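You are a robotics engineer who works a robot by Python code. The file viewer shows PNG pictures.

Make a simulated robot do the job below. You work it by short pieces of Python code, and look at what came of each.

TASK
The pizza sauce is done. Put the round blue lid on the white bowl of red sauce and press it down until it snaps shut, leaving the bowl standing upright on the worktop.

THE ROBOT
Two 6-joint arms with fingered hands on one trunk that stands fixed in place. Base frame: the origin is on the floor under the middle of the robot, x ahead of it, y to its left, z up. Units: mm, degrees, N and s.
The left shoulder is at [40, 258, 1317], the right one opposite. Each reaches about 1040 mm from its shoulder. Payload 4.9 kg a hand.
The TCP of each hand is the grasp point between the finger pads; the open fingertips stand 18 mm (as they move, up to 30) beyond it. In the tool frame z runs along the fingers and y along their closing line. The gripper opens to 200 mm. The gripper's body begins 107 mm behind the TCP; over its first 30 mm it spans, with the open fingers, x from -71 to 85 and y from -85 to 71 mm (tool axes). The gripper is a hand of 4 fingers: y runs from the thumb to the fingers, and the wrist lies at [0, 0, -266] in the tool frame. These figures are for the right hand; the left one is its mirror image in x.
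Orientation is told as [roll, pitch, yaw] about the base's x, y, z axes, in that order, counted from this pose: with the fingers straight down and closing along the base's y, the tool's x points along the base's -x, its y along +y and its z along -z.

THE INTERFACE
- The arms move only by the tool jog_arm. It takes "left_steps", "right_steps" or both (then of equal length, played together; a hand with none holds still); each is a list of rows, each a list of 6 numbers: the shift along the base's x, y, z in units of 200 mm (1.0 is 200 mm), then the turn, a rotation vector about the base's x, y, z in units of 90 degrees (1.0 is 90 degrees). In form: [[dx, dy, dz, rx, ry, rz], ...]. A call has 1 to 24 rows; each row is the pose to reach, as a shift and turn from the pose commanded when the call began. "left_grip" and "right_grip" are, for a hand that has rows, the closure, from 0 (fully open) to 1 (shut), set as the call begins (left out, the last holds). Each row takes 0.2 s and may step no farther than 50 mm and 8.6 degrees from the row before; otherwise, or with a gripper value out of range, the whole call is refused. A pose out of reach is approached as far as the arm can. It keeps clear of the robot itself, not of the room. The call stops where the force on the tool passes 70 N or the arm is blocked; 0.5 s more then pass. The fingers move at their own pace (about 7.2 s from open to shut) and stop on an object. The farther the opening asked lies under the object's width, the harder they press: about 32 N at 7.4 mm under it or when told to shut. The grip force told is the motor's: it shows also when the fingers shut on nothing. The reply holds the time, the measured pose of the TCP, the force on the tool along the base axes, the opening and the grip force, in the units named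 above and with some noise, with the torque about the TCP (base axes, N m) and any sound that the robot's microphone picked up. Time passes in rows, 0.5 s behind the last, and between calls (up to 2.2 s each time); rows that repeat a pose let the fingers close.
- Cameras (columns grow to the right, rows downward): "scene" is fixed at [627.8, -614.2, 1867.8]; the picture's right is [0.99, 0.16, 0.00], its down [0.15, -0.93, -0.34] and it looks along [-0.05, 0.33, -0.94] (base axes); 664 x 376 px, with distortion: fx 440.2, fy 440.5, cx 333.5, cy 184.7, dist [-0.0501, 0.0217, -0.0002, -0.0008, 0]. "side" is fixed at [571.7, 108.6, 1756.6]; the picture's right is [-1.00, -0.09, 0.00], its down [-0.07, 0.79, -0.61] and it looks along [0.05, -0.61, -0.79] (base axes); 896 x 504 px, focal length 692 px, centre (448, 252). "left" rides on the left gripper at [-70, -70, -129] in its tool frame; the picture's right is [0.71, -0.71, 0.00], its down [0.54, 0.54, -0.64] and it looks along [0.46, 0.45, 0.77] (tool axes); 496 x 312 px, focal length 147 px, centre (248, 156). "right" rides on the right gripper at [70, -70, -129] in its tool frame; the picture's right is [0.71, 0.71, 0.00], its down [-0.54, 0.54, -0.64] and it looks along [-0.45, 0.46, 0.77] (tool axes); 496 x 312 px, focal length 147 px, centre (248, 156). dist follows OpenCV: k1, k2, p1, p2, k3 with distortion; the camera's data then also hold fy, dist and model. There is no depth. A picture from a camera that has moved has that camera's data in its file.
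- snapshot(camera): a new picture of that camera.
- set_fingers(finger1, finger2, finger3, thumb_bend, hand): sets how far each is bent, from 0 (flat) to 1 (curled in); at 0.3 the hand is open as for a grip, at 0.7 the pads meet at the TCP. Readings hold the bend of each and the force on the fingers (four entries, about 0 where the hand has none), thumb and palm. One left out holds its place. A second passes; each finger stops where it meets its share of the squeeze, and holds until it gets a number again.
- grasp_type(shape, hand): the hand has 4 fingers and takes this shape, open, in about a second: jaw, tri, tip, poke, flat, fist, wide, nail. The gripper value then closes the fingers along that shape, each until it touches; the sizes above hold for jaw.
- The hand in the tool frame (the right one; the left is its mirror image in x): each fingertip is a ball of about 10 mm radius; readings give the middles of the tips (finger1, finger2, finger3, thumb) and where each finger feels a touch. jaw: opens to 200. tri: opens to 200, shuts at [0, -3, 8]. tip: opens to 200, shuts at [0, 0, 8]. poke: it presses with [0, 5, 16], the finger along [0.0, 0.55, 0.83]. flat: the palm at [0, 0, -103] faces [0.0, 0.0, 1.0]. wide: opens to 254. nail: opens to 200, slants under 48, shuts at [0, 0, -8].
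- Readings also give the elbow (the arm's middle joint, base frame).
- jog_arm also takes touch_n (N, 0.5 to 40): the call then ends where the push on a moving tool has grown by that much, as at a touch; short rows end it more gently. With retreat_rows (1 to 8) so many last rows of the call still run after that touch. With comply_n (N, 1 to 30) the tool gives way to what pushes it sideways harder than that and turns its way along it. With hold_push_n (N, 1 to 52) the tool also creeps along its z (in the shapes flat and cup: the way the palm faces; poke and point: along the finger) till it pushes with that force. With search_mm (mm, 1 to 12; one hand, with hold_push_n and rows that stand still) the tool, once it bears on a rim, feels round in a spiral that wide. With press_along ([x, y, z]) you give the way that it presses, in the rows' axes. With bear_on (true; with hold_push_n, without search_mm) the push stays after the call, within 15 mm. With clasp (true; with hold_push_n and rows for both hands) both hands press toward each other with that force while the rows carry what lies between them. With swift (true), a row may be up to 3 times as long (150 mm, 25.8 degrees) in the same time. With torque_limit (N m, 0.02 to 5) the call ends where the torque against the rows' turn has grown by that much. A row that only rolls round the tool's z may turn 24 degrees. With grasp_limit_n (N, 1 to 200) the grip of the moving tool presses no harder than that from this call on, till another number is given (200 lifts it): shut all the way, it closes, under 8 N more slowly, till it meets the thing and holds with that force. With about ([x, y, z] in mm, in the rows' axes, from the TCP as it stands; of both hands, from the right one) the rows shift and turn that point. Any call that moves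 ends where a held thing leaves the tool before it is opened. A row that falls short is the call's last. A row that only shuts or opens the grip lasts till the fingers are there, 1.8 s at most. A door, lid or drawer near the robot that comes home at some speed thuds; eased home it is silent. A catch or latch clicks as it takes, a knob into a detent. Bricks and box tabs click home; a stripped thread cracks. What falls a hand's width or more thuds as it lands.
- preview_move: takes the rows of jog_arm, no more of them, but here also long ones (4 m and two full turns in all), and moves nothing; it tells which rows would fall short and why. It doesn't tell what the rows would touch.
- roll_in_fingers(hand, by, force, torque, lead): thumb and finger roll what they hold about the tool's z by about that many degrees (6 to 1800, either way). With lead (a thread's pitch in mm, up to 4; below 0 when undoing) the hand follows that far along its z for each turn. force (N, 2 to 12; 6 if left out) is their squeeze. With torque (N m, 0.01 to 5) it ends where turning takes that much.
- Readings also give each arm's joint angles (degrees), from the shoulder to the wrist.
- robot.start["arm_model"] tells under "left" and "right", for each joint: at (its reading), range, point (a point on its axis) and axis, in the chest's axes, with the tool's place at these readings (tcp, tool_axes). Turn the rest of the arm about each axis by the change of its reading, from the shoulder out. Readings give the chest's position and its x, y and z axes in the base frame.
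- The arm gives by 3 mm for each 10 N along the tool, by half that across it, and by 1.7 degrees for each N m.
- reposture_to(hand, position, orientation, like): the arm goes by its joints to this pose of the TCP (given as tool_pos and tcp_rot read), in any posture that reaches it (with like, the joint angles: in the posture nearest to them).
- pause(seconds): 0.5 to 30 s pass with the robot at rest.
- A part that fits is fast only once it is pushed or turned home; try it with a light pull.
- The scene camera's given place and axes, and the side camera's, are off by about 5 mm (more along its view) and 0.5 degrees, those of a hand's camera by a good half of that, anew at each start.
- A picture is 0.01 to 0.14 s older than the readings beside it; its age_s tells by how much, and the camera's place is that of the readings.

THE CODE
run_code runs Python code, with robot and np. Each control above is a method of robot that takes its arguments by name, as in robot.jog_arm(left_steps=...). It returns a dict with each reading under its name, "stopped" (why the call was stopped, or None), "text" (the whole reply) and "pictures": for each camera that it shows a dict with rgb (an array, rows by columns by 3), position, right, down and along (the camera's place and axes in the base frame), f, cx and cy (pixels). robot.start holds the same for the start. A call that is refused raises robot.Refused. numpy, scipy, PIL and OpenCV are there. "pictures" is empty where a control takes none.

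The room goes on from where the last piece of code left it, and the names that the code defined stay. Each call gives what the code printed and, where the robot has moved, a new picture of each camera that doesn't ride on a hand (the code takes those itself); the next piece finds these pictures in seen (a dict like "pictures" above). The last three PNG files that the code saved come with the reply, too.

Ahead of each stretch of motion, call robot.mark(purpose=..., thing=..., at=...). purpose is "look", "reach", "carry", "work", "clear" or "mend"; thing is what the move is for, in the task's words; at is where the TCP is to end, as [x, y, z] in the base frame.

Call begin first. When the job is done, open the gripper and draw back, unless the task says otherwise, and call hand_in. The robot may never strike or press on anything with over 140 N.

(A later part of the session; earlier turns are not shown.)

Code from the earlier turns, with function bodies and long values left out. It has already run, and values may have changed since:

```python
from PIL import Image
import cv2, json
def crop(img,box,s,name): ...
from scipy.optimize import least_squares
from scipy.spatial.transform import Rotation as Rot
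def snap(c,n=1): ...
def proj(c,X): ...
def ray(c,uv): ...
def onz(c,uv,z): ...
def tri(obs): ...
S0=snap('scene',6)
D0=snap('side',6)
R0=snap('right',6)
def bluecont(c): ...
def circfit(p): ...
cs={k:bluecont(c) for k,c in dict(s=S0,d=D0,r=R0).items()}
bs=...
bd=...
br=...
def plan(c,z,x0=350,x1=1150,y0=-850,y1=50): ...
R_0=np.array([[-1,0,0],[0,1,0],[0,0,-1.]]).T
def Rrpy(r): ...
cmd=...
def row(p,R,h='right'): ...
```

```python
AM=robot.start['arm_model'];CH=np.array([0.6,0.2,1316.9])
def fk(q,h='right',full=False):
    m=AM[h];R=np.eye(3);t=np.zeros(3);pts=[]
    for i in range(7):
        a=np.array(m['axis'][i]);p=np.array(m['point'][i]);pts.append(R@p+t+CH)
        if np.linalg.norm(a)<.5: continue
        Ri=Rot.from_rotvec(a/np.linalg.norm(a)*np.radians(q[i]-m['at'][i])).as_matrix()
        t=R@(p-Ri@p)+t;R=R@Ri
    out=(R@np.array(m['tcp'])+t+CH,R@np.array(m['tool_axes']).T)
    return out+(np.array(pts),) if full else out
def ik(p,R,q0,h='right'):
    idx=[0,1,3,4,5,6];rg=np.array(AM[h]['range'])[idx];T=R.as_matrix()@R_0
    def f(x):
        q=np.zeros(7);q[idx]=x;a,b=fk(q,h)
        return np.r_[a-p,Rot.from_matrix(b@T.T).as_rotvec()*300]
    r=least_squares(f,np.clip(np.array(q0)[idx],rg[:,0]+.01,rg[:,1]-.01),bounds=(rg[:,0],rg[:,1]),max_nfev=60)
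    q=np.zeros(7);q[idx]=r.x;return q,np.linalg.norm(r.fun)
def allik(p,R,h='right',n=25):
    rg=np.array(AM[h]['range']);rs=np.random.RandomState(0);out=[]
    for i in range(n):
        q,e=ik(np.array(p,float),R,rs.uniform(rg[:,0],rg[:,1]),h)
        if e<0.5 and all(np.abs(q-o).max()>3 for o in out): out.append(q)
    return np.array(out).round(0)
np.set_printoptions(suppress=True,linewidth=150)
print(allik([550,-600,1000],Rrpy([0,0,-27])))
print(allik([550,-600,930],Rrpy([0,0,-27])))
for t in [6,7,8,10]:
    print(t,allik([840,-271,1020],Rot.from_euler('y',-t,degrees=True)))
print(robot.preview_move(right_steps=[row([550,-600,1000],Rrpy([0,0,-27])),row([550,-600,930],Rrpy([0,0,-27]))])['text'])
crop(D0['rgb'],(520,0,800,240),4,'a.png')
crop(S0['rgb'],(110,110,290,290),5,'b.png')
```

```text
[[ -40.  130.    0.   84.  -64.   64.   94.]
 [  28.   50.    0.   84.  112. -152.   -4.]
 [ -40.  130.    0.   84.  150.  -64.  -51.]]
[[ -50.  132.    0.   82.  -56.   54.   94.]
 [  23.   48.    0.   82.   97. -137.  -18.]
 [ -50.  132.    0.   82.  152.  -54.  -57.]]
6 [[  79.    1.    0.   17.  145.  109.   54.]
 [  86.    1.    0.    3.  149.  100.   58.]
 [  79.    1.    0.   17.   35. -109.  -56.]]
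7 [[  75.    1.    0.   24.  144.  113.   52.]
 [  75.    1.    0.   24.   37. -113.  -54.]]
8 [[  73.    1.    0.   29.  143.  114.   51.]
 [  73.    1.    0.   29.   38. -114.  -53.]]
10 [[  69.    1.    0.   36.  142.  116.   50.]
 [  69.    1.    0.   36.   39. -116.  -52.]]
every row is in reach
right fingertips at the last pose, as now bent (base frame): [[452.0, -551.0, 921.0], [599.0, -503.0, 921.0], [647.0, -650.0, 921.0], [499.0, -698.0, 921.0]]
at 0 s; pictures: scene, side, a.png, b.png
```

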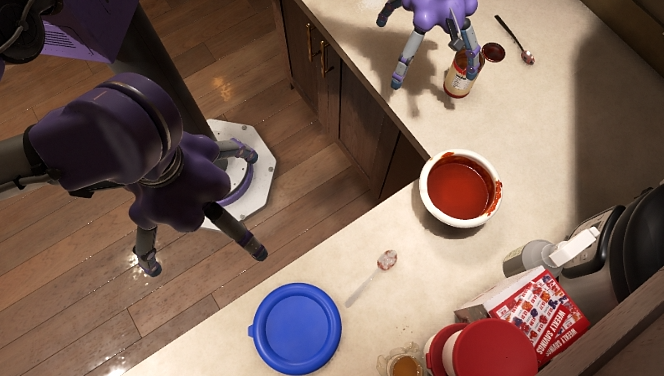

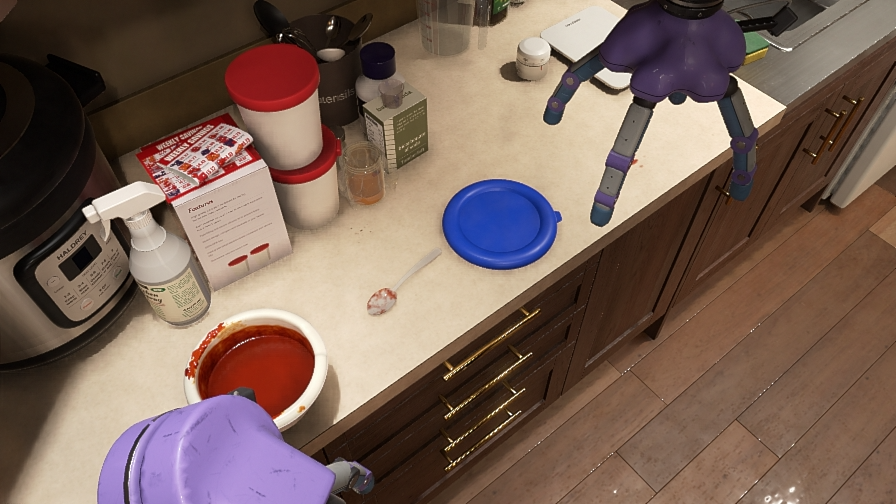

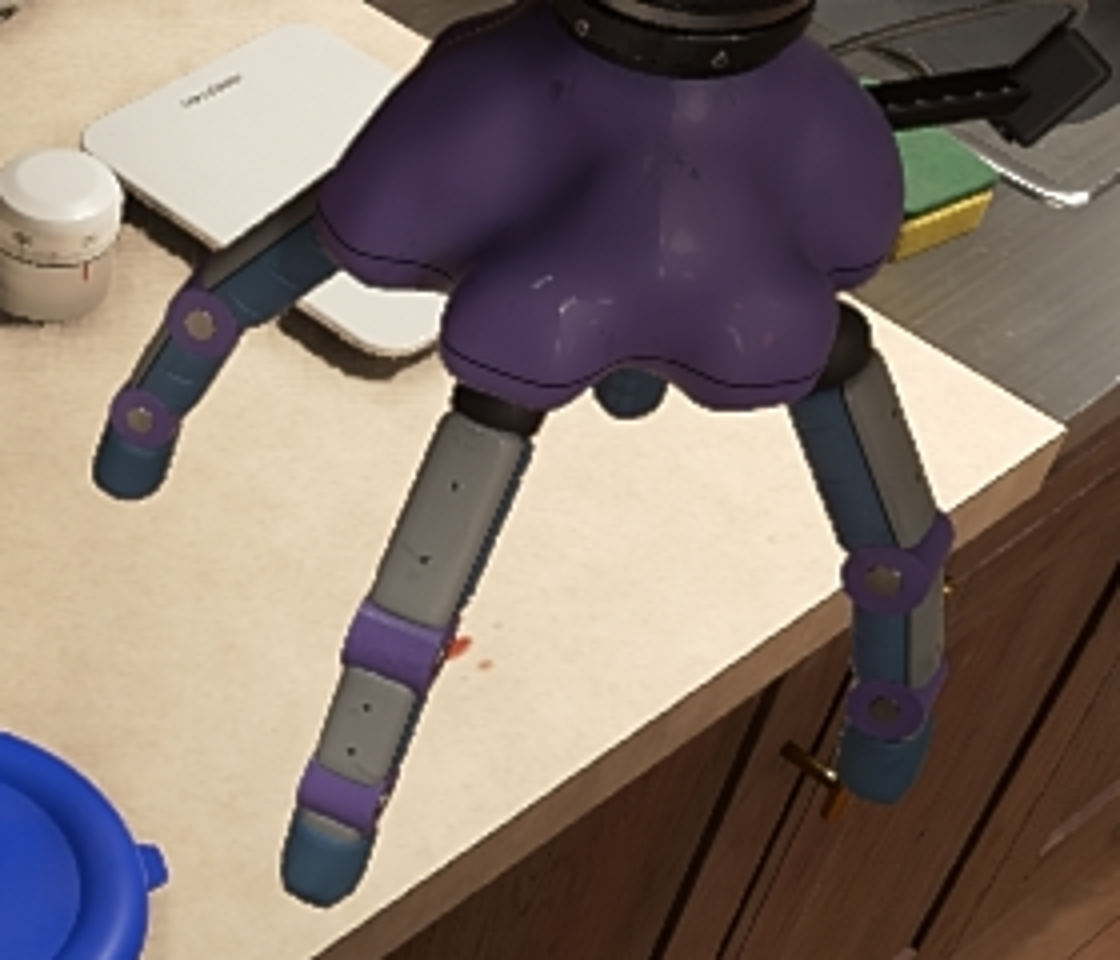

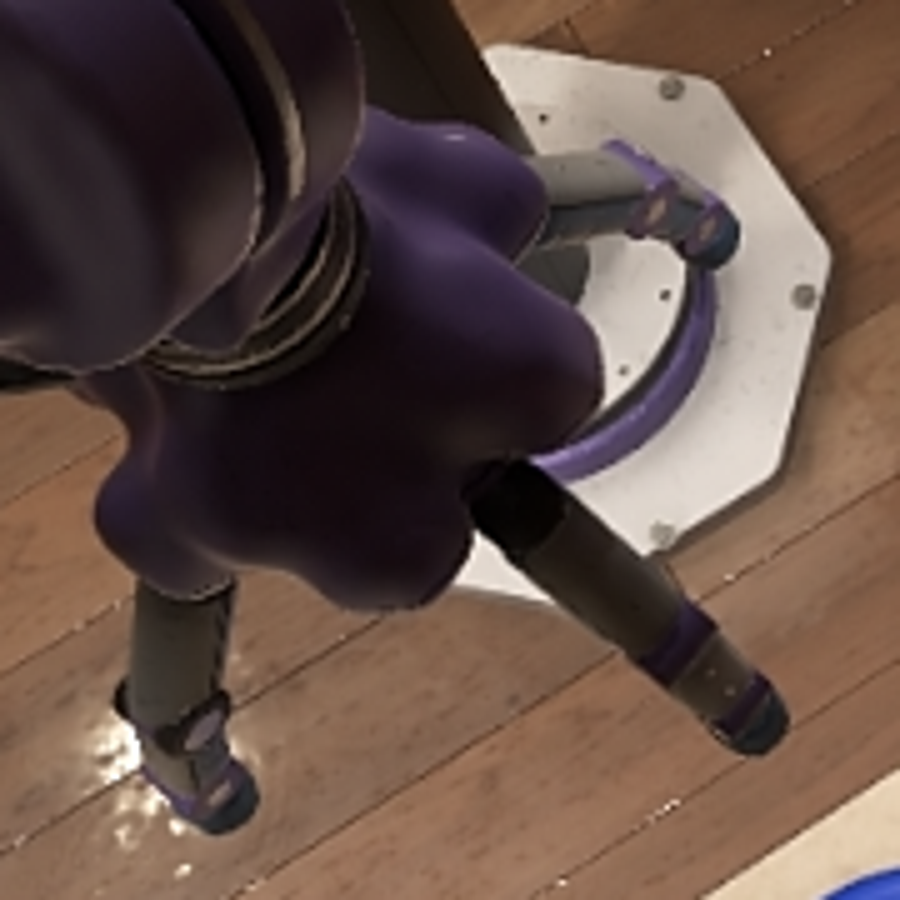

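```python
q0=np.array(AM['right']['at'])
def Rt(yaw,tilt): return Rrpy([0,-tilt,yaw])
def dedge(p): p=np.atleast_2d(p); return (p[:,0]-500)*.689-(p[:,1]+487)*.724
tipsJ=np.array([[120,0,8],[0,120,8],[-120,0,8],[0,-120,8],[85,-85,-129]])
def sweep(q1,verbose=False):
    a=fk(q0)[0];b=fk(q1)[0];dev=0;dm=-1e9;zm=1e9
    for s in np.linspace(0,1,21):
        p,R,pts=fk(q0+(q1-q0)*s,full=True)
        u=np.clip((p-a)@(b-a)/((b-a)@(b-a)),0,1);d=np.linalg.norm(p-a-u*(b-a));dev=max(dev,d)
        T=p+tipsJ@R.T;dm=max(dm,dedge(T).max());zm=min(zm,T[:,2].min())
        if verbose: print(round(s,2),p.round(),R[:,2].round(2),pts[3].round(),round(d),dedge(T).max().round(),T[:,2].min().round())
    return round(dev),round(dm),round(zm)
for p in [(550,-600,1000),(540,-580,1040),(520,-540,1060),(560,-520,1080),(600,-500,1100)]:
    for yaw,t in [(0,8),(-20,8),(-20,20),(0,30)]:
        q,e=ik(np.array(p,float),Rt(yaw,t),[28,50,0,84,100,-140,-4])
        print(p,yaw,t,q.round(),round(e,1),sweep(q))
q,e=ik(np.array((540,-580,1040.)),Rt(-20,8),[28,50,0,84,100,-140,-4]);sweep(q,True)
```

```text
(550, -600, 1000) 0 8 [  18.   60.    0.   91.  104. -126.  -44.] 0.0 (413, 358, 975)
(550, -600, 1000) -20 8 [  19.   58.    0.   93.  102. -129.  -22.] 0.0 (412, 356, 975)
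(550, -600, 1000) -20 20 [ -4.  83.   0. 103.  95. -85. -30.] 0.0 (339, 294, 951)
(550, -600, 1000) 0 30 [-11.  90.   0. 100.  99. -63. -60.] 36.5 (318, 294, 934)
(540, -580, 1040) 0 8 [  19.   63.    0.   96.  112. -131.  -36.] 0.0 (410, 336, 1015)
(540, -580, 1040) -20 8 [  20.   61.    0.   97.  110. -135.  -14.] 0.0 (410, 333, 1015)
(540, -580, 1040) -20 20 [ -4.  90.   0. 107. 101. -85. -26.] 6.4 (339, 273, 992)
(540, -580, 1040) 0 30 [ -5.  90.   0. 104. 101. -72. -54.] 47.0 (331, 278, 979)
(520, -540, 1060) 0 8 [  16.   67.    0.  104.  117. -130.  -29.] 0.0 (391, 296, 1035)
(520, -540, 1060) -20 8 [  18.   64.    0.  105.  117. -137.   -5.] 0.0 (394, 294, 1035)
(520, -540, 1060) -20 20 [ -1.  90.   0. 113. 103. -91. -17.] 13.5 (341, 238, 1014)
(520, -540, 1060) 0 30 [ -2.  90.   0. 111. 100. -79. -43.] 56.4 (335, 235, 1003)
(560, -520, 1080) 0 8 [  30.   50.    0.   99.  127. -163.   -9.] 0.0 (426, 313, 1055)
(560, -520, 1080) -20 8 [  29.   50.    0.  101.  125. -164.   12.] 5.3 (423, 306, 1052)
(560, -520, 1080) -20 20 [  18.   62.    0.  111.  101. -126.   -9.] 0.0 (387, 268, 1031)
(560, -520, 1080) 0 30 [ -0.  90.   0. 112.  99. -77. -43.] 22.3 (336, 230, 1017)
(600, -500, 1100) 0 8 [  35.   44.    0.   96.  122. -164.  -10.] 21.2 (435, 324, 1061)
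(600, -500, 1100) -20 8 [  34.   44.    0.   98.  119. -164.    9.] 27.3 (432, 316, 1058)
(600, -500, 1100) -20 20 [  30.   45.    0.  105.  103. -150.   -1.] 0.0 (417, 290, 1051)
(600, -500, 1100) 0 30 [  15.   68.    0.  111.   95. -100.  -39.] 0.0 (369, 250, 1033)
0.0 [ 406. -462. 1224.] [ 0.  0. -1.] [  41. -613. 1435.] 0 30.0 1216.0
0.05 [ 440. -423. 1226.] [ 0.11  0.18 -0.98] [  44. -618. 1421.] 51 14.0 1194.0
0.1 [ 473. -382. 1240.] [ 0.22  0.37 -0.9 ] [  48. -621. 1407.] 105 -4.0 1187.0
0.15 [ 507. -345. 1269.] [ 0.33  0.54 -0.78] [  52. -625. 1393.] 160 -13.0 1201.0
0.2 [ 539. -318. 1310.] [ 0.44  0.67 -0.6 ] [  56. -627. 1378.] 213 -6.0 1234.0
0.25 [ 570. -306. 1359.] [ 0.54  0.75 -0.39] [  60. -629. 1364.] 263 10.0 1273.0
0.3 [ 600. -312. 1410.] [ 0.64  0.75 -0.17] [  65. -630. 1349.] 308 37.0 1314.0
0.35 [ 628. -337. 1456.] [0.73 0.69 0.03] [  69. -631. 1335.] 345 77.0 1333.0
0.4 [ 655. -378. 1491.] [0.81 0.56 0.2 ] [  74. -631. 1320.] 374 126.0 1349.0
0.45 [ 678. -432. 1509.] [0.88 0.38 0.3 ] [  79. -630. 1306.] 395 179.0 1356.0
0.5 [ 697. -491. 1507.] [0.93 0.18 0.32] [  83. -629. 1292.] 407 229.0 1351.0
0.55 [ 711. -550. 1484.] [ 0.96 -0.02  0.27] [  88. -627. 1277.] 410 269.0 1333.0
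0.6 [ 718. -601. 1442.] [ 0.97 -0.19  0.15] [  93. -625. 1263.] 399 294.0 1304.0
0.65 [ 717. -639. 1385.] [ 0.95 -0.32 -0.02] [  98. -622. 1249.] 371 312.0 1268.0
0.7 [ 709. -662. 1320.] [ 0.89 -0.39 -0.22] [ 103. -618. 1235.] 329 328.0 1231.0
0.75 [ 692. -669. 1254.] [ 0.81 -0.4  -0.43] [ 108. -614. 1222.] 275 333.0 1172.0
0.8 [ 667. -662. 1191.] [ 0.7  -0.37 -0.61] [ 113. -609. 1208.] 214 327.0 1111.0
0.85 [ 637. -645. 1137.] [ 0.56 -0.3  -0.77] [ 119. -604. 1195.] 152 309.0 1064.0
0.9 [ 604. -623. 1094.] [ 0.42 -0.21 -0.88] [ 124. -597. 1182.] 95 281.0 1035.0
0.95 [ 571. -600. 1063.] [ 0.27 -0.12 -0.96] [ 129. -591. 1170.] 43 245.0 1020.0
1.0 [ 540. -580. 1040.] [ 0.13 -0.05 -0.99] [ 134. -584. 1157.] 0 202.0 1015.0
at 0 s; pictures: none, as the robot has not moved
```

```python
from scipy.optimize import minimize
m=AM['right'];AX=np.array(m['axis']);PT=np.array(m['point'])
def fkv(Q):
    n=len(Q);R=np.tile(np.eye(3),(n,1,1));t=np.zeros((n,3));pts=[]
    for i in range(7):
        pts.append(R@PT[i]+t+CH)
        if i==2: continue
        a=AX[i]/np.linalg.norm(AX[i]);K=np.array([[0,-a[2],a[1]],[a[2],0,-a[0]],[-a[1],a[0],0]])
        th=np.radians(Q[:,i]-m['at'][i])[:,None,None];Ri=np.eye(3)+np.sin(th)*K+(1-np.cos(th))*(K@K)
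        t=np.einsum('nij,nj->ni',R,PT[i]-Ri@PT[i])+t;R=R@Ri
    return R@np.array(m['tcp'])+t+CH,R@np.array(m['tool_axes']).T,np.array(pts)
def path(qs,n=20):
    return np.vstack([np.linspace(a,b,n,endpoint=False) for a,b in zip(qs[:-1],qs[1:])]+[qs[-1]])
def stats(qs):
    p,R,pts=fkv(path(qs))
    L=np.linalg.norm(np.diff(p,axis=0),axis=1).sum()
    Rr=Rot.from_matrix(R);A=np.degrees((Rr[1:]*Rr[:-1].inv()).magnitude()).sum()
    T=(p[:,None]+np.einsum('nij,kj->nki',R,tipsJ)).reshape(-1,3)
    J=sum(np.abs(b-a).max() for a,b in zip(qs[:-1],qs[1:]))
    return L,A,J,dedge(T).max(),T[:,2].min()
idx=[0,1,3,4,5,6];rg=np.array(m['range'])[idx]+[6,-6]
qe,e=ik(np.array((535,-590,1020.)),Rt(-8,8),[28,50,0,84,100,-140,-4]);print(qe.round(),e)
def mk(x):
    v=[]
    for k in range(len(x)//6):
        q=np.zeros(7);q[idx]=x[6*k:6*k+6];v.append(q)
    return [q0]+v+[qe]
def cost(x):
    L,A,J,d,z=stats(mk(x));return L+2.0*A+0.5*J+5*max(0,d-225)+5*max(0,985-z)
best={}
rs=np.random.RandomState(1)
for nv in [1,2]:
    res=[]
    for k in range(6):
        x0=np.concatenate([(q0+(qe-q0)*(j+1)/(nv+1))[idx]+rs.randn(6)*30 for j in range(nv)])
        r=minimize(cost,x0,method='L-BFGS-B',bounds=list(map(tuple,rg))*nv,options=dict(maxiter=60,eps=1e-3))
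        res.append((r.fun,r.x))
    res.sort(key=lambda a:a[0]);best[nv]=mk(res[0][1])
    print(nv,[round(a[0]) for a in res]);print(np.round(best[nv]),np.round(stats(best[nv])))
    p,R,pts=fkv(path(best[nv],6))
    for i in range(len(p)): print(p[i].round(),R[i,:,2].round(2),pts[3,i].round(),pts[5,i].round())
print(np.round(stats([q0,qe])))
```

```text
[  16.   65.    0.   96.  108. -125.  -33.] 2.7186468865497435e-13
1 [1493, 1497, 1511, 1529, 1530, 1541]
[[  16.  108.    0.  118. -107.  118.  104.]
 [ -19.  103.    0.  130.   54.  -34.   18.]
 [  16.   65.    0.   96.  108. -125.  -33.]] [927. 220. 252. 225. 985.]
[ 406. -462. 1224.] [ 0.  0. -1.] [  41. -613. 1435.] [ 406. -462. 1490.]
[ 430. -352. 1198.] [ 0.05  0.37 -0.93] [  54. -615. 1429.] [ 417. -451. 1444.]
[ 459. -252. 1215.] [ 0.14  0.71 -0.69] [  65. -617. 1422.] [ 422. -440. 1399.]
[ 512. -203. 1248.] [ 0.34  0.85 -0.4 ] [  76. -618. 1414.] [ 422. -429. 1355.]
[ 578. -218. 1246.] [ 0.61  0.75 -0.25] [  84. -620. 1404.] [ 417. -418. 1311.]
[ 616. -277. 1175.] [ 0.79  0.49 -0.36] [  92. -621. 1394.] [ 406. -408. 1270.]
[ 580. -340. 1055.] [ 0.71  0.22 -0.67] [  98. -622. 1383.] [ 391. -397. 1232.]
[ 605. -430. 1065.] [ 0.72  0.01 -0.7 ] [  82. -629. 1349.] [ 415. -433. 1251.]
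[ 606. -505. 1066.] [ 0.64 -0.14 -0.75] [  73. -631. 1312.] [ 435. -469. 1267.]
[ 590. -556. 1058.] [ 0.52 -0.2  -0.83] [  72. -629. 1274.] [ 451. -503. 1278.]
[ 569. -585. 1045.] [ 0.39 -0.19 -0.9 ] [  79. -622. 1237.] [ 466. -536. 1285.]
[ 549. -594. 1031.] [ 0.26 -0.12 -0.96] [  94. -610. 1202.] [ 481. -563. 1286.]
[ 535. -590. 1020.] [ 0.14 -0.02 -0.99] [ 115. -595. 1171.] [ 498. -585. 1283.]
2 [1146, 1150, 1151, 1153, 1174, 1185]
[[  16.  108.    0.  118. -107.  118.  104.]
 [ -31.  141.    0.   99.  -31.   31.   99.]
 [ -16.  100.    0.  124.   63.  -38.    4.]
 [  16.   65.    0.   96.  108. -125.  -33.]] [719. 146. 270. 225. 985.]
[ 406. -462. 1224.] [ 0.  0. -1.] [  41. -613. 1435.] [ 406. -462. 1490.]
[ 433. -454. 1202.] [ 0.01  0.07 -1.  ] [  52. -601. 1467.] [ 431. -474. 1467.]
[ 467. -444. 1180.] [ 0.05  0.15 -0.99] [  72. -585. 1497.] [ 454. -483. 1443.]
[ 508. -433. 1159.] [ 0.11  0.21 -0.97] [ 101. -566. 1521.] [ 478. -488. 1418.]
[ 556. -424. 1138.] [ 0.2   0.24 -0.95] [ 136. -544. 1539.] [ 502. -489. 1390.]
[ 609. -421. 1115.] [ 0.31  0.24 -0.92] [ 176. -520. 1548.] [ 526. -485. 1359.]
[ 663. -422. 1091.] [ 0.43  0.2  -0.88] [ 219. -493. 1548.] [ 549. -476. 1324.]
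[ 677. -402. 1107.] [ 0.58  0.31 -0.75] [ 193. -526. 1530.] [ 522. -485. 1306.]
[ 687. -400. 1125.] [ 0.72  0.33 -0.62] [ 169. -555. 1506.] [ 497. -487. 1289.]
[ 687. -411. 1131.] [ 0.8   0.26 -0.53] [ 146. -580. 1477.] [ 474. -481. 1273.]
[ 674. -423. 1120.] [ 0.83  0.18 -0.52] [ 124. -600. 1445.] [ 453. -470. 1259.]
[ 647. -422. 1095.] [ 0.81  0.12 -0.58] [ 105. -615. 1408.] [ 434. -453. 1249.]
[ 607. -400. 1062.] [ 0.72  0.12 -0.68] [  89. -626. 1369.] [ 416. -433. 1244.]
[ 614. -472. 1066.] [ 0.69 -0.03 -0.73] [  77. -630. 1336.] [ 432. -464. 1259.]
[ 605. -529. 1062.] [ 0.6  -0.13 -0.79] [  72. -631. 1301.] [ 446. -494. 1272.]
[ 588. -567. 1053.] [ 0.49 -0.17 -0.86] [  73. -628. 1266.] [ 458. -522. 1281.]
[ 567. -587. 1041.] [ 0.36 -0.15 -0.92] [  81. -620. 1232.] [ 470. -548. 1285.]
[ 548. -593. 1029.] [ 0.24 -0.09 -0.97] [  95. -609. 1200.] [ 483. -569. 1286.]
[ 535. -590. 1020.] [ 0.14 -0.02 -0.99] [ 115. -595. 1171.] [ 498. -585. 1283.]
[1197.  280.  243.  338.  995.]
at 0 s; pictures: none, as the robot has not moved
```

```python
def seg(a,b):
    p,R,_=fkv(np.array([a,b]));Rr=Rot.from_matrix(R)
    return np.linalg.norm(p[1]-p[0]),np.degrees((Rr[1]*Rr[0].inv()).magnitude())
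def cost2(x,v=False):
    qs=mk(x);L,A,J,d,z=stats(qs[1:3]);l,a=seg(qs[0],qs[1]);l2,a2=seg(qs[2],qs[-1])
    if v: print(np.round([l,a,L,A,J,l2,a2,d,z]))
    return L+l+l2+2*(A+a+a2)+0.5*J+5*max(0,d-225)+5*max(0,985-z)
bA=[tuple(x) for x in rg];bA[1]=(100,140);bA[4]=(16,150)
bB=[tuple(x) for x in rg];bB[1]=(0,78);bB[4]=(-155,-20)
best2={}
for nv,b in [(1,bA),(2,bA+bB)]:
    res=[]
    for k in range(8):
        x0=np.concatenate([(q0+(qe-q0)*(j+1)/(nv+1))[idx]+rs.randn(6)*30 for j in range(nv)])
        r=minimize(cost2,x0,method='L-BFGS-B',bounds=b,options=dict(maxiter=80,eps=1e-3));res.append((r.fun,r.x))
    res.sort(key=lambda a:a[0]);best2[nv]=mk(res[0][1]);print(nv,[round(a[0]) for a in res]);print(np.round(best2[nv]));cost2(res[0][1],True)
    p,R,pts=fkv(path(best2[nv][1:3],8))
    for i in range(len(p)): print(p[i].round(),R[i,:,2].round(2),pts[3,i].round(),pts[5,i].round())
```

```text
1 [870, 871, 873, 878, 884, 892, 985, 1079]
[[  16.  108.    0.  118. -107.  118.  104.]
 [ -34.  121.    0.  109.  126.   16.  -72.]
 [  16.   65.    0.   96.  108. -125.  -33.]]
[327.  61. 234.  59. 141.   0.   0. 193. 985.]
[ 692. -431. 1068.] [ 0.84  0.24 -0.49] [ 178. -576. 1459.] [ 469. -494. 1198.]
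[ 674. -447. 1068.] [ 0.77  0.27 -0.58] [ 142. -598. 1437.] [ 469. -519. 1222.]
[ 651. -465. 1064.] [ 0.69  0.29 -0.66] [ 112. -614. 1407.] [ 468. -542. 1240.]
[ 626. -485. 1056.] [ 0.6   0.29 -0.74] [  90. -625. 1371.] [ 466. -561. 1254.]
[ 600. -505. 1046.] [ 0.51  0.27 -0.82] [  76. -631. 1331.] [ 466. -577. 1263.]
[ 577. -526. 1035.] [ 0.41  0.23 -0.88] [  72. -630. 1288.] [ 468. -587. 1270.]
[ 557. -548. 1025.] [ 0.31  0.17 -0.94] [  77. -624. 1246.] [ 474. -592. 1274.]
[ 542. -569. 1020.] [ 0.22  0.08 -0.97] [  92. -612. 1206.] [ 484. -591. 1278.]
[ 535. -590. 1020.] [ 0.14 -0.02 -0.99] [ 115. -595. 1171.] [ 498. -585. 1283.]
2 [882, 884, 893, 923, 991, 1022, 1026, 1070]
[[  16.  108.    0.  118. -107.  118.  104.]
 [ -34.  135.    0.   89.  -29.   44.   83.]
 [ -18.   78.    0.  118.    5.  -37.   46.]
 [  16.   65.    0.   96.  108. -125.  -33.]]
[291.  27.  54.  62.  81. 168.  76. 225. 986.]
[ 657. -480. 1079.] [ 0.37  0.27 -0.89] [ 216. -523. 1515.] [ 560. -553. 1315.]
[ 665. -482. 1072.] [ 0.5   0.32 -0.81] [ 190. -554. 1492.] [ 532. -566. 1286.]
[ 672. -483. 1070.] [ 0.62  0.33 -0.71] [ 165. -579. 1464.] [ 507. -571. 1258.]
[ 678. -485. 1070.] [ 0.73  0.31 -0.6 ] [ 140. -600. 1432.] [ 483. -568. 1230.]
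[ 681. -488. 1071.] [ 0.82  0.27 -0.51] [ 117. -616. 1396.] [ 463. -558. 1206.]
[ 680. -490. 1073.] [ 0.89  0.19 -0.42] [  95. -626. 1358.] [ 445. -542. 1184.]
[ 676. -492. 1074.] [ 0.93  0.11 -0.35] [  76. -631. 1318.] [ 429. -521. 1167.]
[ 669. -491. 1073.] [ 0.95  0.02 -0.31] [  60. -630. 1276.] [ 416. -496. 1155.]
[ 659. -488. 1071.] [ 0.95 -0.08 -0.29] [  47. -623. 1233.] [ 405. -468. 1148.]
at 0 s; pictures: none, as the robot has not moved
```

```python
def pose(q):
    p,R=fk(q);return p,Rot.from_matrix(R@R_0.T)
def track(qs,p1,R1,n=12):
    p0,Ra=pose(qs);q=qs;out=[]
    rv=(R1*Ra.inv()).as_rotvec()
    for s in np.linspace(0,1,n+1)[1:]:
        q,e=ik(p0+(p1-p0)*s,Rot.from_rotvec(rv*s)*Ra,q);out.append(np.r_[q,e])
    return np.array(out)
for q5max,q6min in [(0,20),(30,20),(60,20)]:
    b=list(bA);b[3]=(-110,q5max);b[4]=(q6min,150);res=[]
    for k in range(4):
        x0=(q0+(qe-q0)*.5)[idx]+rs.randn(6)*20
        r=minimize(cost2,x0,method='L-BFGS-B',bounds=b,options=dict(maxiter=80,eps=1e-3));res.append((r.fun,r.x))
    res.sort(key=lambda a:a[0]);qs=mk(res[0][1]);best2[q5max]=qs
    print('==',q5max,round(res[0][0]),qs[1].round());cost2(res[0][1],True)
    p,R,pts=fkv(path(qs[1:3],6))
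    for i in range(len(p)): print(p[i].round(),R[i,:,2].round(2),pts[3,i].round(),pts[5,i].round())
    pA,RA=pose(qs[1]);print(RA.as_euler('xyz',degrees=True).round(1));print(track(q0,pA,RA,8).round())
    print(robot.preview_move(right_steps=[row(pA,RA)])['text'])
```

```text
== 0 1671 [-23. 100.   0. 128.   0.  20. -15.]
[312. 101. 622. 129. 145.   0.   0. 259. 978.]
[ 513. -191. 1111.] [ 0.47  0.82 -0.33] [  96. -625. 1364.] [ 387. -408. 1199.]
[ 630. -311. 1140.] [ 0.82  0.49 -0.3 ] [  80. -630. 1333.] [ 413. -442. 1220.]
[ 679. -447. 1143.] [ 0.92  0.11 -0.37] [  71. -631. 1299.] [ 434. -475. 1240.]
[ 670. -553. 1113.] [ 0.83 -0.17 -0.54] [  70. -628. 1265.] [ 451. -508. 1256.]
[ 628. -605. 1069.] [ 0.61 -0.25 -0.75] [  78. -621. 1230.] [ 466. -538. 1269.]
[ 577. -609. 1034.] [ 0.36 -0.17 -0.92] [  93. -610. 1199.] [ 482. -564. 1278.]
[ 535. -590. 1020.] [ 0.14 -0.02 -0.99] [ 115. -595. 1171.] [ 498. -585. 1283.]
[ 24.9 -68.7  33.4]
[[  24.   90.    0.  123. -123.  128.   98.    9.]
 [  22.   90.    0.  127. -116.  112.  102.   25.]
 [  19.   90.    0.  130. -111.   97.  103.   38.]
 [  14.   90.    0.  132. -106.   82.  102.   49.]
 [   7.   90.    0.  133. -102.   65.   98.   55.]
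 [  -1.   90.    0.  132.  -93.   46.   87.   51.]
 [ -11.   90.    0.  130.  -71.   28.   60.   32.]
 [ -15.   80.    0.  128.  -59.   29.   32.    0.]]
right hand would fall short: row 1 (row 1: the arm can't take that pose from this posture; short by 292.0 mm and 95.0 degrees; another posture of the arm reaches the last pose)
right fingertips at the last pose, as now bent (base frame): [[483.0, -206.0, 1006.0], [426.0, -125.0, 1124.0], [549.0, -163.0, 1209.0], [607.0, -244.0, 1091.0]]
== 30 1388 [-22. 100.   0. 127.  30.  20. -55.]
[304. 110. 530. 111. 145.   0.   0. 225. 977.]
[ 546. -202. 1150.] [ 0.58  0.79 -0.2 ] [  95. -625. 1365.] [ 392. -413. 1203.]
[ 633. -316. 1141.] [ 0.81  0.49 -0.31] [  79. -630. 1334.] [ 416. -446. 1224.]
[ 667. -431. 1121.] [ 0.87  0.18 -0.46] [  71. -631. 1300.] [ 436. -479. 1243.]
[ 657. -520. 1090.] [ 0.77 -0.03 -0.64] [  70. -628. 1265.] [ 452. -511. 1259.]
[ 620. -570. 1055.] [ 0.58 -0.11 -0.81] [  78. -621. 1231.] [ 467. -540. 1271.]
[ 574. -587. 1031.] [ 0.35 -0.08 -0.93] [  93. -610. 1199.] [ 482. -565. 1279.]
[ 535. -590. 1020.] [ 0.14 -0.02 -0.99] [ 115. -595. 1171.] [ 498. -585. 1283.]
[-19.8 -77.8  74.1]
[[  25.   90.    0.  124. -124.  127.   98.    9.]
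 [  24.   90.    0.  128. -118.  112.  102.   25.]
 [  21.   90.    0.  132. -115.   96.  104.   40.]
 [  16.   90.    0.  134. -112.   80.  104.   52.]
 [   9.   90.    0.  135. -110.   61.  102.   60.]
 [  -0.   90.    0.  134. -104.   39.   94.   57.]
 [ -11.   90.    0.  130.  -72.   17.   58.   37.]
 [ -14.   80.    0.  127.  -44.   21.   11.    0.]]
right hand would fall short: row 1 (row 1: the arm can't take that pose from this posture; short by 284.0 mm and 104.0 degrees; another posture of the arm reaches the last pose)
right fingertips at the last pose, as now bent (base frame): [[543.0, -218.0, 1041.0], [461.0, -133.0, 1140.0], [556.0, -174.0, 1255.0], [639.0, -259.0, 1156.0]]
== 60 1138 [-24. 109.   0. 121.  60.  20. -38.]
[293.  83. 425.  88. 145.   0.   0. 225. 984.]
[ 611. -266. 1149.] [ 0.71  0.66 -0.25] [ 121. -610. 1416.] [ 423. -441. 1217.]
[ 654. -364. 1131.] [ 0.81  0.41 -0.41] [  95. -623. 1380.] [ 437. -474. 1240.]
[ 662. -455. 1108.] [ 0.8   0.19 -0.56] [  78. -630. 1338.] [ 449. -505. 1258.]
[ 643. -523. 1080.] [ 0.69  0.04 -0.72] [  72. -631. 1294.] [ 458. -533. 1271.]
[ 607. -564. 1052.] [ 0.52 -0.03 -0.85] [  76. -625. 1250.] [ 469. -557. 1279.]
[ 567. -582. 1031.] [ 0.32 -0.03 -0.95] [  91. -613. 1208.] [ 481. -575. 1282.]
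[ 535. -590. 1020.] [ 0.14 -0.02 -0.99] [ 115. -595. 1171.] [ 498. -585. 1283.]
[ 63.6 -55.  -25. ]
[[  24.   90.    0.  121. -123.  127.  101.    4.]
 [  22.   90.    0.  123. -116.  112.  107.   15.]
 [  19.   90.    0.  124. -111.   97.  111.   26.]
 [  15.   90.    0.  125. -106.   81.  113.   35.]
 [   9.   90.    0.  125. -102.   63.  114.   39.]
 [   1.   90.    0.  125.  -96.   44.  112.   36.]
 [  -7.   90.    0.  124.  -82.   23.   99.   21.]
 [  -5.   71.    0.  121.  -83.   28.   80.    0.]]
right hand would fall short: row 1 (row 1: the arm can't take that pose from this posture; short by 262.0 mm and 74.0 degrees; another posture of the arm reaches the last pose)
right fingertips at the last pose, as now bent (base frame): [[559.0, -235.0, 1057.0], [563.0, -184.0, 1202.0], [672.0, -288.0, 1236.0], [668.0, -340.0, 1090.0]]
at 0 s; pictures: scene, side
```

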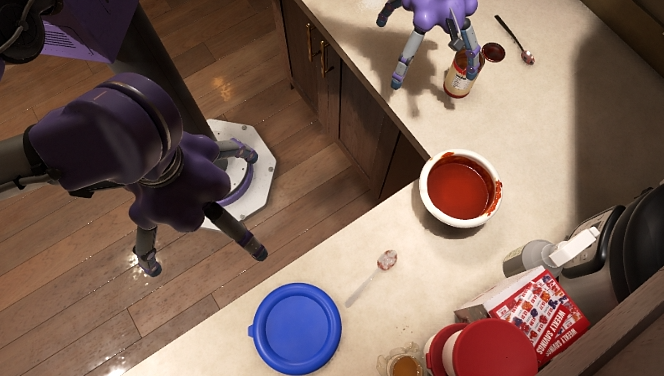

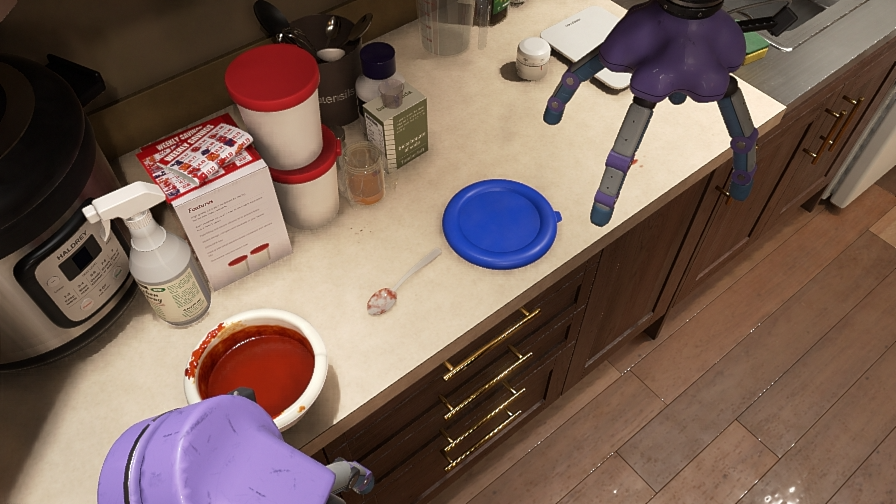

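```python
def cost3(x,v=False):
    qs=mk(x);L,A,J,d,z=stats(qs[1:3]);l,a=seg(qs[0],qs[1]);l2,a2=seg(qs[2],qs[-1])
    if v: print(np.round([l,a,L,A,J,l2,a2,d,z]))
    return L+l+l2+2*(A+a+a2)+0.5*J+5*max(0,d-195)+5*max(0,1000-z)
bA2=list(bA);bA2[3]=(-110,-10);bA2[4]=(25,150)
bB2=list(bB);bB2[1]=(0,75);bB2[4]=(-155,-30)
r=minimize(cost3,np.r_[best2[2][1][idx],best2[2][2][idx]],method='L-BFGS-B',bounds=bA2+bB2,options=dict(maxiter=200,eps=1e-3))
r=minimize(cost3,r.x,method='Powell',bounds=bA2+bB2,options=dict(maxfev=1500)) if False else r
qs=mk(r.x);print(np.round(qs));cost3(r.x,True)
pA,RA=pose(qs[1]);pB,RB=pose(qs[2]);pE,RE=pose(qe)
print(pA,RA.as_euler('xyz',degrees=True),pB,RB.as_euler('xyz',degrees=True))
tA=track(q0,pA,RA,8);tB=track(qs[2],pE,RE,10);print(tA.round());print(tB.round())
print(stats([q0]+list(tA[:,:7])),stats([qs[2]]+list(tB[:,:7])),stats(qs[2:]))
p,R,pts=fkv(path(qs[1:3],6))
for i in range(len(p)): print(p[i].round(),R[i,:,2].round(2),pts[3,i].round(),pts[5,i].round())
print(robot.preview_move(right_steps=[row(pA,RA)])['text'])
```

```text
[[  16.  108.    0.  118. -107.  118.  104.]
 [ -30.  137.    0.   94.  -29.   45.   82.]
 [ -18.   75.    0.  122.    2.  -36.   43.]
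 [  16.   65.    0.   96.  108. -125.  -33.]]
[ 267.   29.   55.   64.   80.  203.   76.  176. 1000.]
[ 644.55487274 -434.15151532 1107.68537638] [ 24.57940317 -12.91062058 -22.39464352] [ 651.19025694 -436.80410342 1086.61715961] [ 69.85191671 -44.87328645 -74.76907776]
[[ 10. 113.   0. 116. -97. 104. 107.   0.]
 [  5. 117.   0. 114. -89.  92. 109.   0.]
 [ -1. 121.   0. 111. -81.  81. 108.   0.]
 [ -7. 124.   0. 108. -73.  72. 107.   0.]
 [-12. 128.   0. 105. -63.  63. 104.   0.]
 [-18. 131.   0. 102. -53.  55.  99.   0.]
 [-24. 134.   0.  98. -42.  49.  92.   0.]
 [-30. 137.   0.  94. -29.  45.  82.   0.]]
[[-22.  90.   0. 121.   6. -34.  51.  14.]
 [-18.  90.   0. 119.  29. -33.  27.  28.]
 [-14.  90.   0. 116.  55. -36.   2.  35.]
 [-11.  90.   0. 113.  75. -44. -16.  36.]
 [ -8.  90.   0. 110.  89. -52. -27.  32.]
 [ -7.  90.   0. 107.  98. -61. -34.  25.]
 [ -5.  90.   0. 105. 104. -69. -38.  15.]
 [ -5.  90.   0. 103. 108. -76. -41.   3.]
 [-17. 107.   0. 100. 119. -66. -50.   0.]
 [-24. 115.   0.  96. 128. -65. -57.   0.]]
(np.float64(266.98407650229495), np.float64(28.72339751790066), np.float64(90.28626337333068), np.float64(168.24166196912677), np.float64(1051.9420465915387)) (np.float64(215.67530053075444), np.float64(76.40688296657943), np.float64(148.87156070652125), np.float64(197.6283017601428), np.float64(973.991341976554)) (np.float64(311.3895256883362), np.float64(105.18752179444506), np.float64(105.91948765037228), np.float64(269.6971029888971), np.float64(938.8983248890779))
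[ 645. -434. 1108.] [ 0.35  0.31 -0.89] [ 204. -513. 1538.] [ 553. -516. 1343.]
[ 655. -433. 1096.] [ 0.52  0.38 -0.77] [ 173. -557. 1499.] [ 518. -535. 1299.]
[ 665. -432. 1091.] [ 0.67  0.4  -0.62] [ 142. -592. 1452.] [ 486. -538. 1256.]
[ 670. -433. 1090.] [ 0.8   0.36 -0.48] [ 112. -617. 1398.] [ 457. -527. 1218.]
[ 670. -435. 1091.] [ 0.89  0.26 -0.36] [  85. -629. 1339.] [ 432. -506. 1186.]
[ 664. -437. 1090.] [ 0.95  0.14 -0.28] [  61. -630. 1277.] [ 411. -475. 1164.]
[ 651. -437. 1087.] [ 0.97  0.01 -0.24] [  42. -618. 1215.] [ 394. -440. 1151.]
every row is in reach
right fingertips at the last pose, as now bent (base frame): [[549.0, -392.0, 1076.0], [675.0, -336.0, 1144.0], [745.0, -472.0, 1124.0], [618.0, -528.0, 1055.0]]
at 0 s; pictures: scene, side
```

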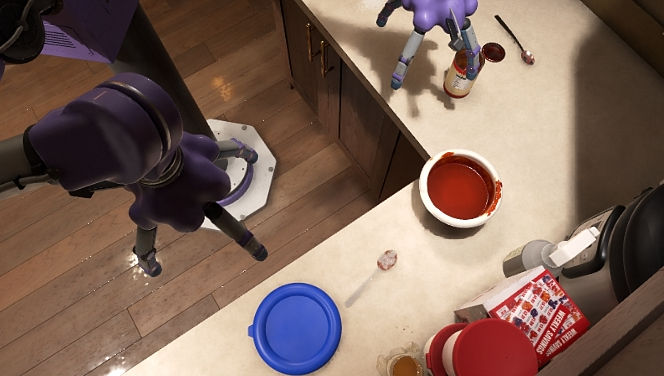

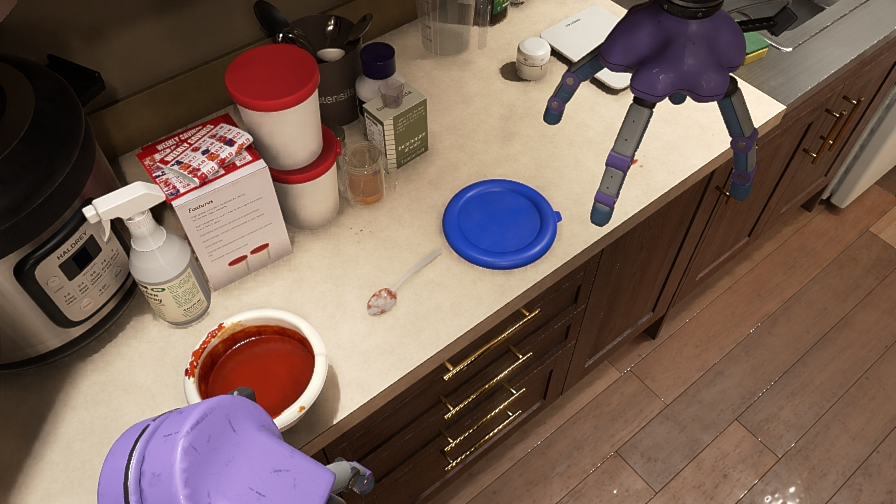

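```python
from scipy.special import comb
def bez(C,s):
    C=np.array(C,float);n=len(C)-1;s=np.array(s)[:,None]
    return sum(comb(n,k)*s**k*(1-s)**(n-k)*C[k] for k in range(n+1))
qA=qs[1].copy()
def statsQ(Q):
    p,R,pts=fkv(Q);L=np.linalg.norm(np.diff(p,axis=0),axis=1).sum()
    Rr=Rot.from_matrix(R);A=np.degrees((Rr[1:]*Rr[:-1].inv()).magnitude()).sum()
    T=(p[:,None]+np.einsum('nij,kj->nki',R,tipsJ)).reshape(-1,3)
    return L,A,dedge(T).max(),T[:,2].min(),Q[:,1].max()
def cost4(x,v=False):
    qq=mk(x);Q=bez(qq[1:],np.linspace(0,1,25));L,A,d,z,q2=statsQ(Q);l,a,J,d2,z2=stats([qA,qq[1]])
    if v: print(np.round([l,a,J,d2,z2,L,A,d,z,q2]))
    return L+l+2*(A+a)+0.3*J+5*max(0,max(d,d2)-205)+5*max(0,975-min(z,z2))+30*max(0,q2-74)
b4=[tuple(x) for x in rg];bB3=list(bB2);bB3[1]=(0,74)
x0=np.concatenate([(qs[2]+(qe-qs[2])*s)[idx] for s in [0,1/3,2/3]])
r=minimize(cost4,x0,method='L-BFGS-B',bounds=bB3+b4+b4,options=dict(maxiter=300,eps=1e-3))
r=minimize(cost4,r.x,method='Nelder-Mead',bounds=bB3+b4+b4,options=dict(maxfev=4000,adaptive=True))
qq=mk(r.x);print(np.round(qq));cost4(r.x,True)
Q=bez(qq[1:],np.linspace(0,1,11));p,R,pts=fkv(Q)
for i in range(len(p)): print(Q[i].round(),p[i].round(),R[i,:,2].round(2),pts[3,i].round(),pts[5,i].round())
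t1=track(qe,np.array([548,-600,930.]),Rt(-8,8),4);print(t1.round())
t2=track(t1[-1,:7],np.array([590,-550,1030.]),Rt(-6,8),4);print(t2.round())
t3=track(t2[-1,:7],np.array([838,-271,1050.]),Rt(0,8),10);print(t3.round())
```

```text
[[  16.  108.    0.  118. -107.  118.  104.]
 [ -19.   73.    0.  120.   -3.  -30.   33.]
 [ -13.   76.    0.  124.   42.  -44.   -1.]
 [   5.   72.    0.  121.   85.  -59.  -34.]
 [  16.   65.    0.   96.  108. -125.  -33.]]
[ 53.  64.  75. 174. 975. 197.  74. 193. 975.  74.]
[-19.  73.   0. 120.  -3. -30.  33.] [ 655. -443. 1075.] [ 0.97  0.04 -0.22] [  37. -615. 1203.] [ 396. -454. 1134.]
[-16.  74.   0. 121.  10. -34.  23.] [ 654. -443. 1075.] [ 0.96  0.02 -0.29] [  42. -616. 1207.] [ 400. -448. 1152.]
[-14.  74.   0. 121.  24. -39.  13.] [ 654. -444. 1075.] [ 0.93  0.01 -0.37] [  48. -617. 1209.] [ 407. -446. 1172.]
[-11.  74.   0. 121.  37. -44.   4.] [ 653. -445. 1074.] [ 0.9   0.   -0.44] [  54. -616. 1209.] [ 414. -446. 1192.]
[ -7.  73.   0. 120.  49. -51.  -5.] [ 650. -449. 1073.] [ 0.85  0.   -0.52] [  60. -616. 1208.] [ 423. -450. 1213.]
[ -3.  73.   0. 119.  61. -58. -13.] [ 644. -456. 1070.] [ 0.79  0.01 -0.61] [  67. -614. 1205.] [ 434. -459. 1233.]
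[  1.  72.   0. 116.  72. -67. -20.] [ 635. -468. 1066.] [ 0.72  0.02 -0.7 ] [  75. -612. 1200.] [ 445. -472. 1252.]
[  5.  70.   0. 113.  83. -78. -26.] [ 621. -485. 1059.] [ 0.62  0.03 -0.79] [  84. -609. 1194.] [ 458. -491. 1268.]
[  9.  69.   0. 109.  92. -91. -30.] [ 601. -509. 1049.] [ 0.49  0.03 -0.87] [  93. -606. 1188.] [ 471. -516. 1280.]
[  12.   67.    0.  103.  101. -107.  -32.] [ 573. -543. 1036.] [ 0.33  0.02 -0.94] [ 104. -601. 1180.] [ 485. -548. 1286.]
[  16.   65.    0.   96.  108. -125.  -33.] [ 535. -590. 1020.] [ 0.14 -0.02 -0.99] [ 115. -595. 1171.] [ 498. -585. 1283.]
[[  15.   63.    0.   95.  105. -123.  -35.    0.]
 [  14.   60.    0.   94.  101. -121.  -38.    0.]
 [  13.   58.    0.   92.   98. -119.  -40.    0.]
 [  13.   56.    0.   90.   94. -117.  -43.    0.]]
[[  17.   54.    0.   91.   96. -124.  -39.    0.]
 [  21.   52.    0.   91.   99. -131.  -35.    0.]
 [  26.   49.    0.   91.  102. -139.  -30.    0.]
 [  30.   46.    0.   91.  106. -148.  -24.    0.]]
[[  35.   39.    0.   89.  104. -155.  -19.    0.]
 [  39.   33.    0.   86.  101. -160.  -17.    0.]
 [  42.   27.    0.   83.   97. -162.  -17.    0.]
 [  46.   22.    0.   79.   90. -160.  -20.    0.]
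 [  49.   17.    0.   74.   81. -156.  -25.    0.]
 [  53.   13.    0.   69.   72. -151.  -30.    0.]
 [  56.    9.    0.   63.   64. -145.  -35.    0.]
 [  61.    6.    0.   55.   56. -138.  -40.    0.]
 [  66.    3.    0.   45.   49. -130.  -45.    0.]
 [  74.    1.    0.   31.   41. -119.  -50.    0.]]
at 0 s; pictures: none, as the robot has not moved
```

```python
def ease(n):
    t=np.linspace(0,1,n+1)[1:];return t*t*(3-2*t)
def show(r,h='right'):
    print('t',r['t'],'stopped',r['stopped'])
    for k in r:
        if k.startswith(h): print(' ',k,r[k])
        elif not k.startswith(('left','right','chest')) and k not in('text','pictures','t','stopped'): print(' ',k,r[k])
def meas(r,h='right'): return [np.array(r[h+'_tool_pos'],float),Rrpy(r[h+'_tcp_rot'])]
def play(poses,h='right',**kw):
    r=robot.jog_arm(**{h+'_steps':[row(p,R,h) for p,R in poses]},**kw)
    cmd[h]=meas(r,h) if r['stopped'] else [np.array(poses[-1][0],float),poses[-1][1]]
    return r
def line(p1,R1,ss,h='right'):
    p0,Ra=cmd[h];rv=(R1*Ra.inv()).as_rotvec()
    return [(p0+(np.array(p1)-p0)*s,Rot.from_rotvec(rv*s)*Ra) for s in ss]
robot.mark(purpose='reach',thing='round blue lid',at=[548,-600,930])
r=play(line(pA,RA,ease(9)));show(r)
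R1=snap('right',4);crop(R1['rgb'],(0,0,496,312),2,'a.png')
```

```text
t 2.3 stopped None
  right_tool_pos [645.9, -435.3, 1105.8]
  right_tcp_rot [24.5, -13.1, -22.5]
  right_contact_force [0.1, -0.4, -0.5]
  right_moment [0.01, 0.0, 0.02]
  right_width 200.0
  right_gripper_force 0.1
  right_shape jaw
  right_bend [0.3, 0.3, 0.3, 0.3]
  right_finger forces [0.0, 0.0, 0.0, 0.0, 0.1, 0.1]
  right_fingertips [[108.8, 0.1, 8.2], [-0.2, 109.2, 7.9], [-108.4, 0.1, 8.1], [0.1, -110.4, 8.4]]
  right_joint angles [-30.0, 137.1, 0.0, 93.8, -28.3, 44.4, 82.0]
  right_elbow [206.4, -511.6, 1538.7]
  right joints allow a turn about the tool's z of [90.0, -250.0]
at 2 s; pictures: scene, side, a.png
```

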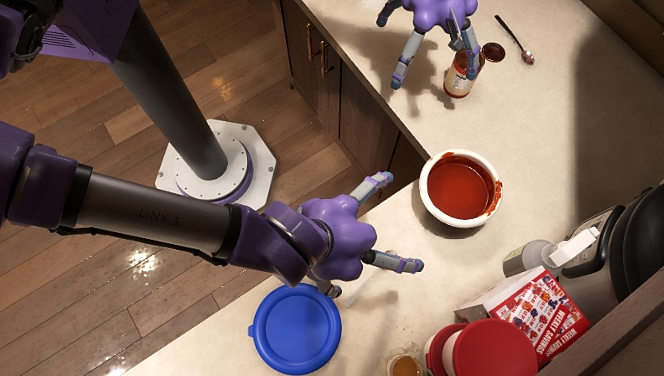

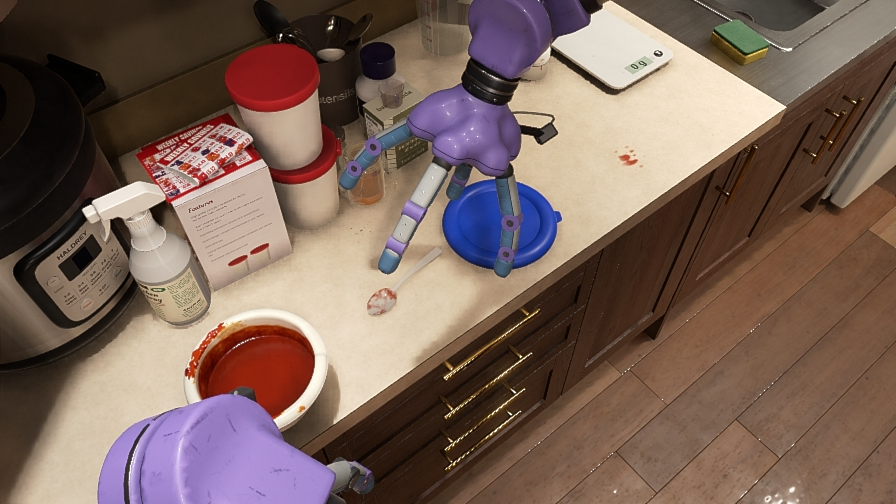

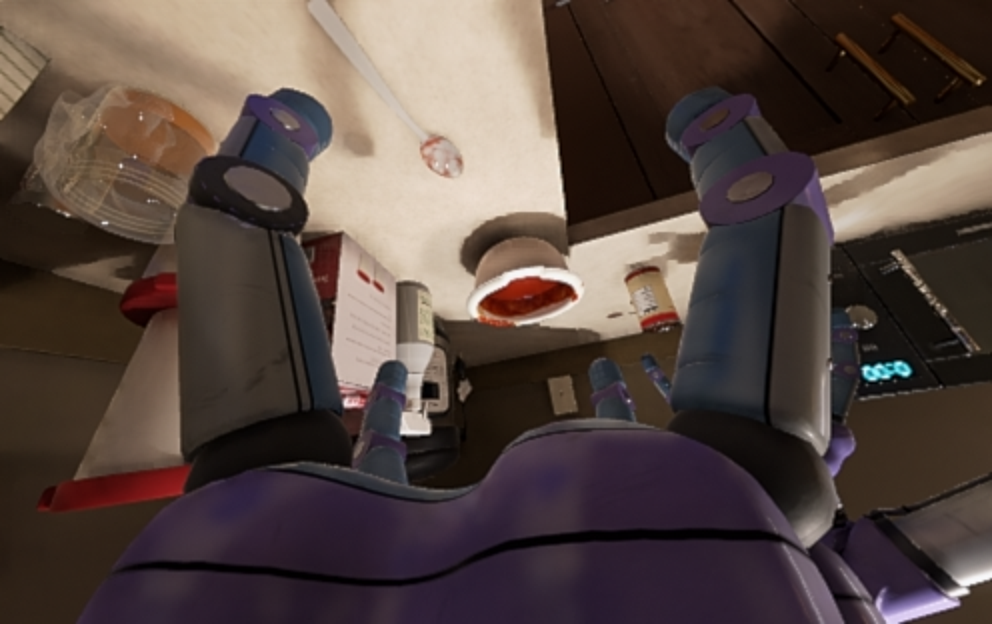

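```python
rA=r;SA=snap('scene',3);DA=snap('side',3)
qB=qq[1];pB,RB=pose(qB)
try:
    r=robot.reposture_to(hand='right',position=list(pB),orientation=list(RB.as_euler('xyz',degrees=True)),like=list(qB));show(r)
    cmd['right']=[pB,RB];rB=r
    print(pB,RB.as_euler('xyz',degrees=True))
    R2=snap('right',4);crop(R2['rgb'],(0,0,496,312),2,'a.png')
    Q=bez(qq[1:],np.linspace(0,1,201));p,R,_=fkv(Q);Rr=Rot.from_matrix(R)
    w=np.maximum.reduce([np.linalg.norm(np.diff(p,axis=0),axis=1)/45,np.degrees((Rr[1:]*Rr[:-1].inv()).magnitude())/8.2])
    w=np.r_[0,np.cumsum(w)];print(w[-1])
    def trap(n,k=3):
        v=np.minimum(1,np.minimum(np.arange(1,n+1),np.arange(n,0,-1))/k);return np.cumsum(v)/v.sum()
    ss=np.interp(trap(13)*w[-1],w,np.linspace(0,1,201))
    ps=[pose(q) for q in bez(qq[1:],ss)]
    print(robot.preview_move(right_steps=[row(*a) for a in ps]+[row([548,-600,930],Rt(-8,8)),row([590,-550,1030],Rt(-6,8)),row([838,-271,1050],Rt(0,8))])['text'])
except robot.Refused as e: print('refused',e)
```

```text
t 6.3 stopped None
  right_tool_pos [653.9, -443.0, 1074.8]
  right_tcp_rot [66.9, -54.4, -68.6]
  right_contact_force [-0.2, 0.1, -0.5]
  right_moment [-0.01, 0.01, 0.01]
  right_width 200.0
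  right_gripper_force 0.1
  right_shape jaw
  right_bend [0.3, 0.3, 0.3, 0.3]
  right_finger forces [0.1, 0.0, 0.0, 0.1, 0.0, 0.1]
  right_fingertips [[108.8, 0.1, 8.2], [-0.2, 109.2, 7.9], [-108.4, 0.1, 8.1], [0.1, -110.4, 8.4]]
  right_joint angles [-18.2, 72.7, 0.0, 119.6, -1.8, -30.4, 31.4]
  right_elbow [36.4, -613.1, 1201.2]
[ 654.50624739 -443.24772259 1074.71405905] [ 67.22950345 -54.5784441  -68.70535591]
8.97911935351218
every row is in reach
right fingertips at the last pose, as now bent (base frame): [[731.0, -271.0, 1027.0], [839.0, -162.0, 1042.0], [947.0, -271.0, 1057.0], [839.0, -381.0, 1042.0]]
at 6 s; pictures: scene, side, a.png
```

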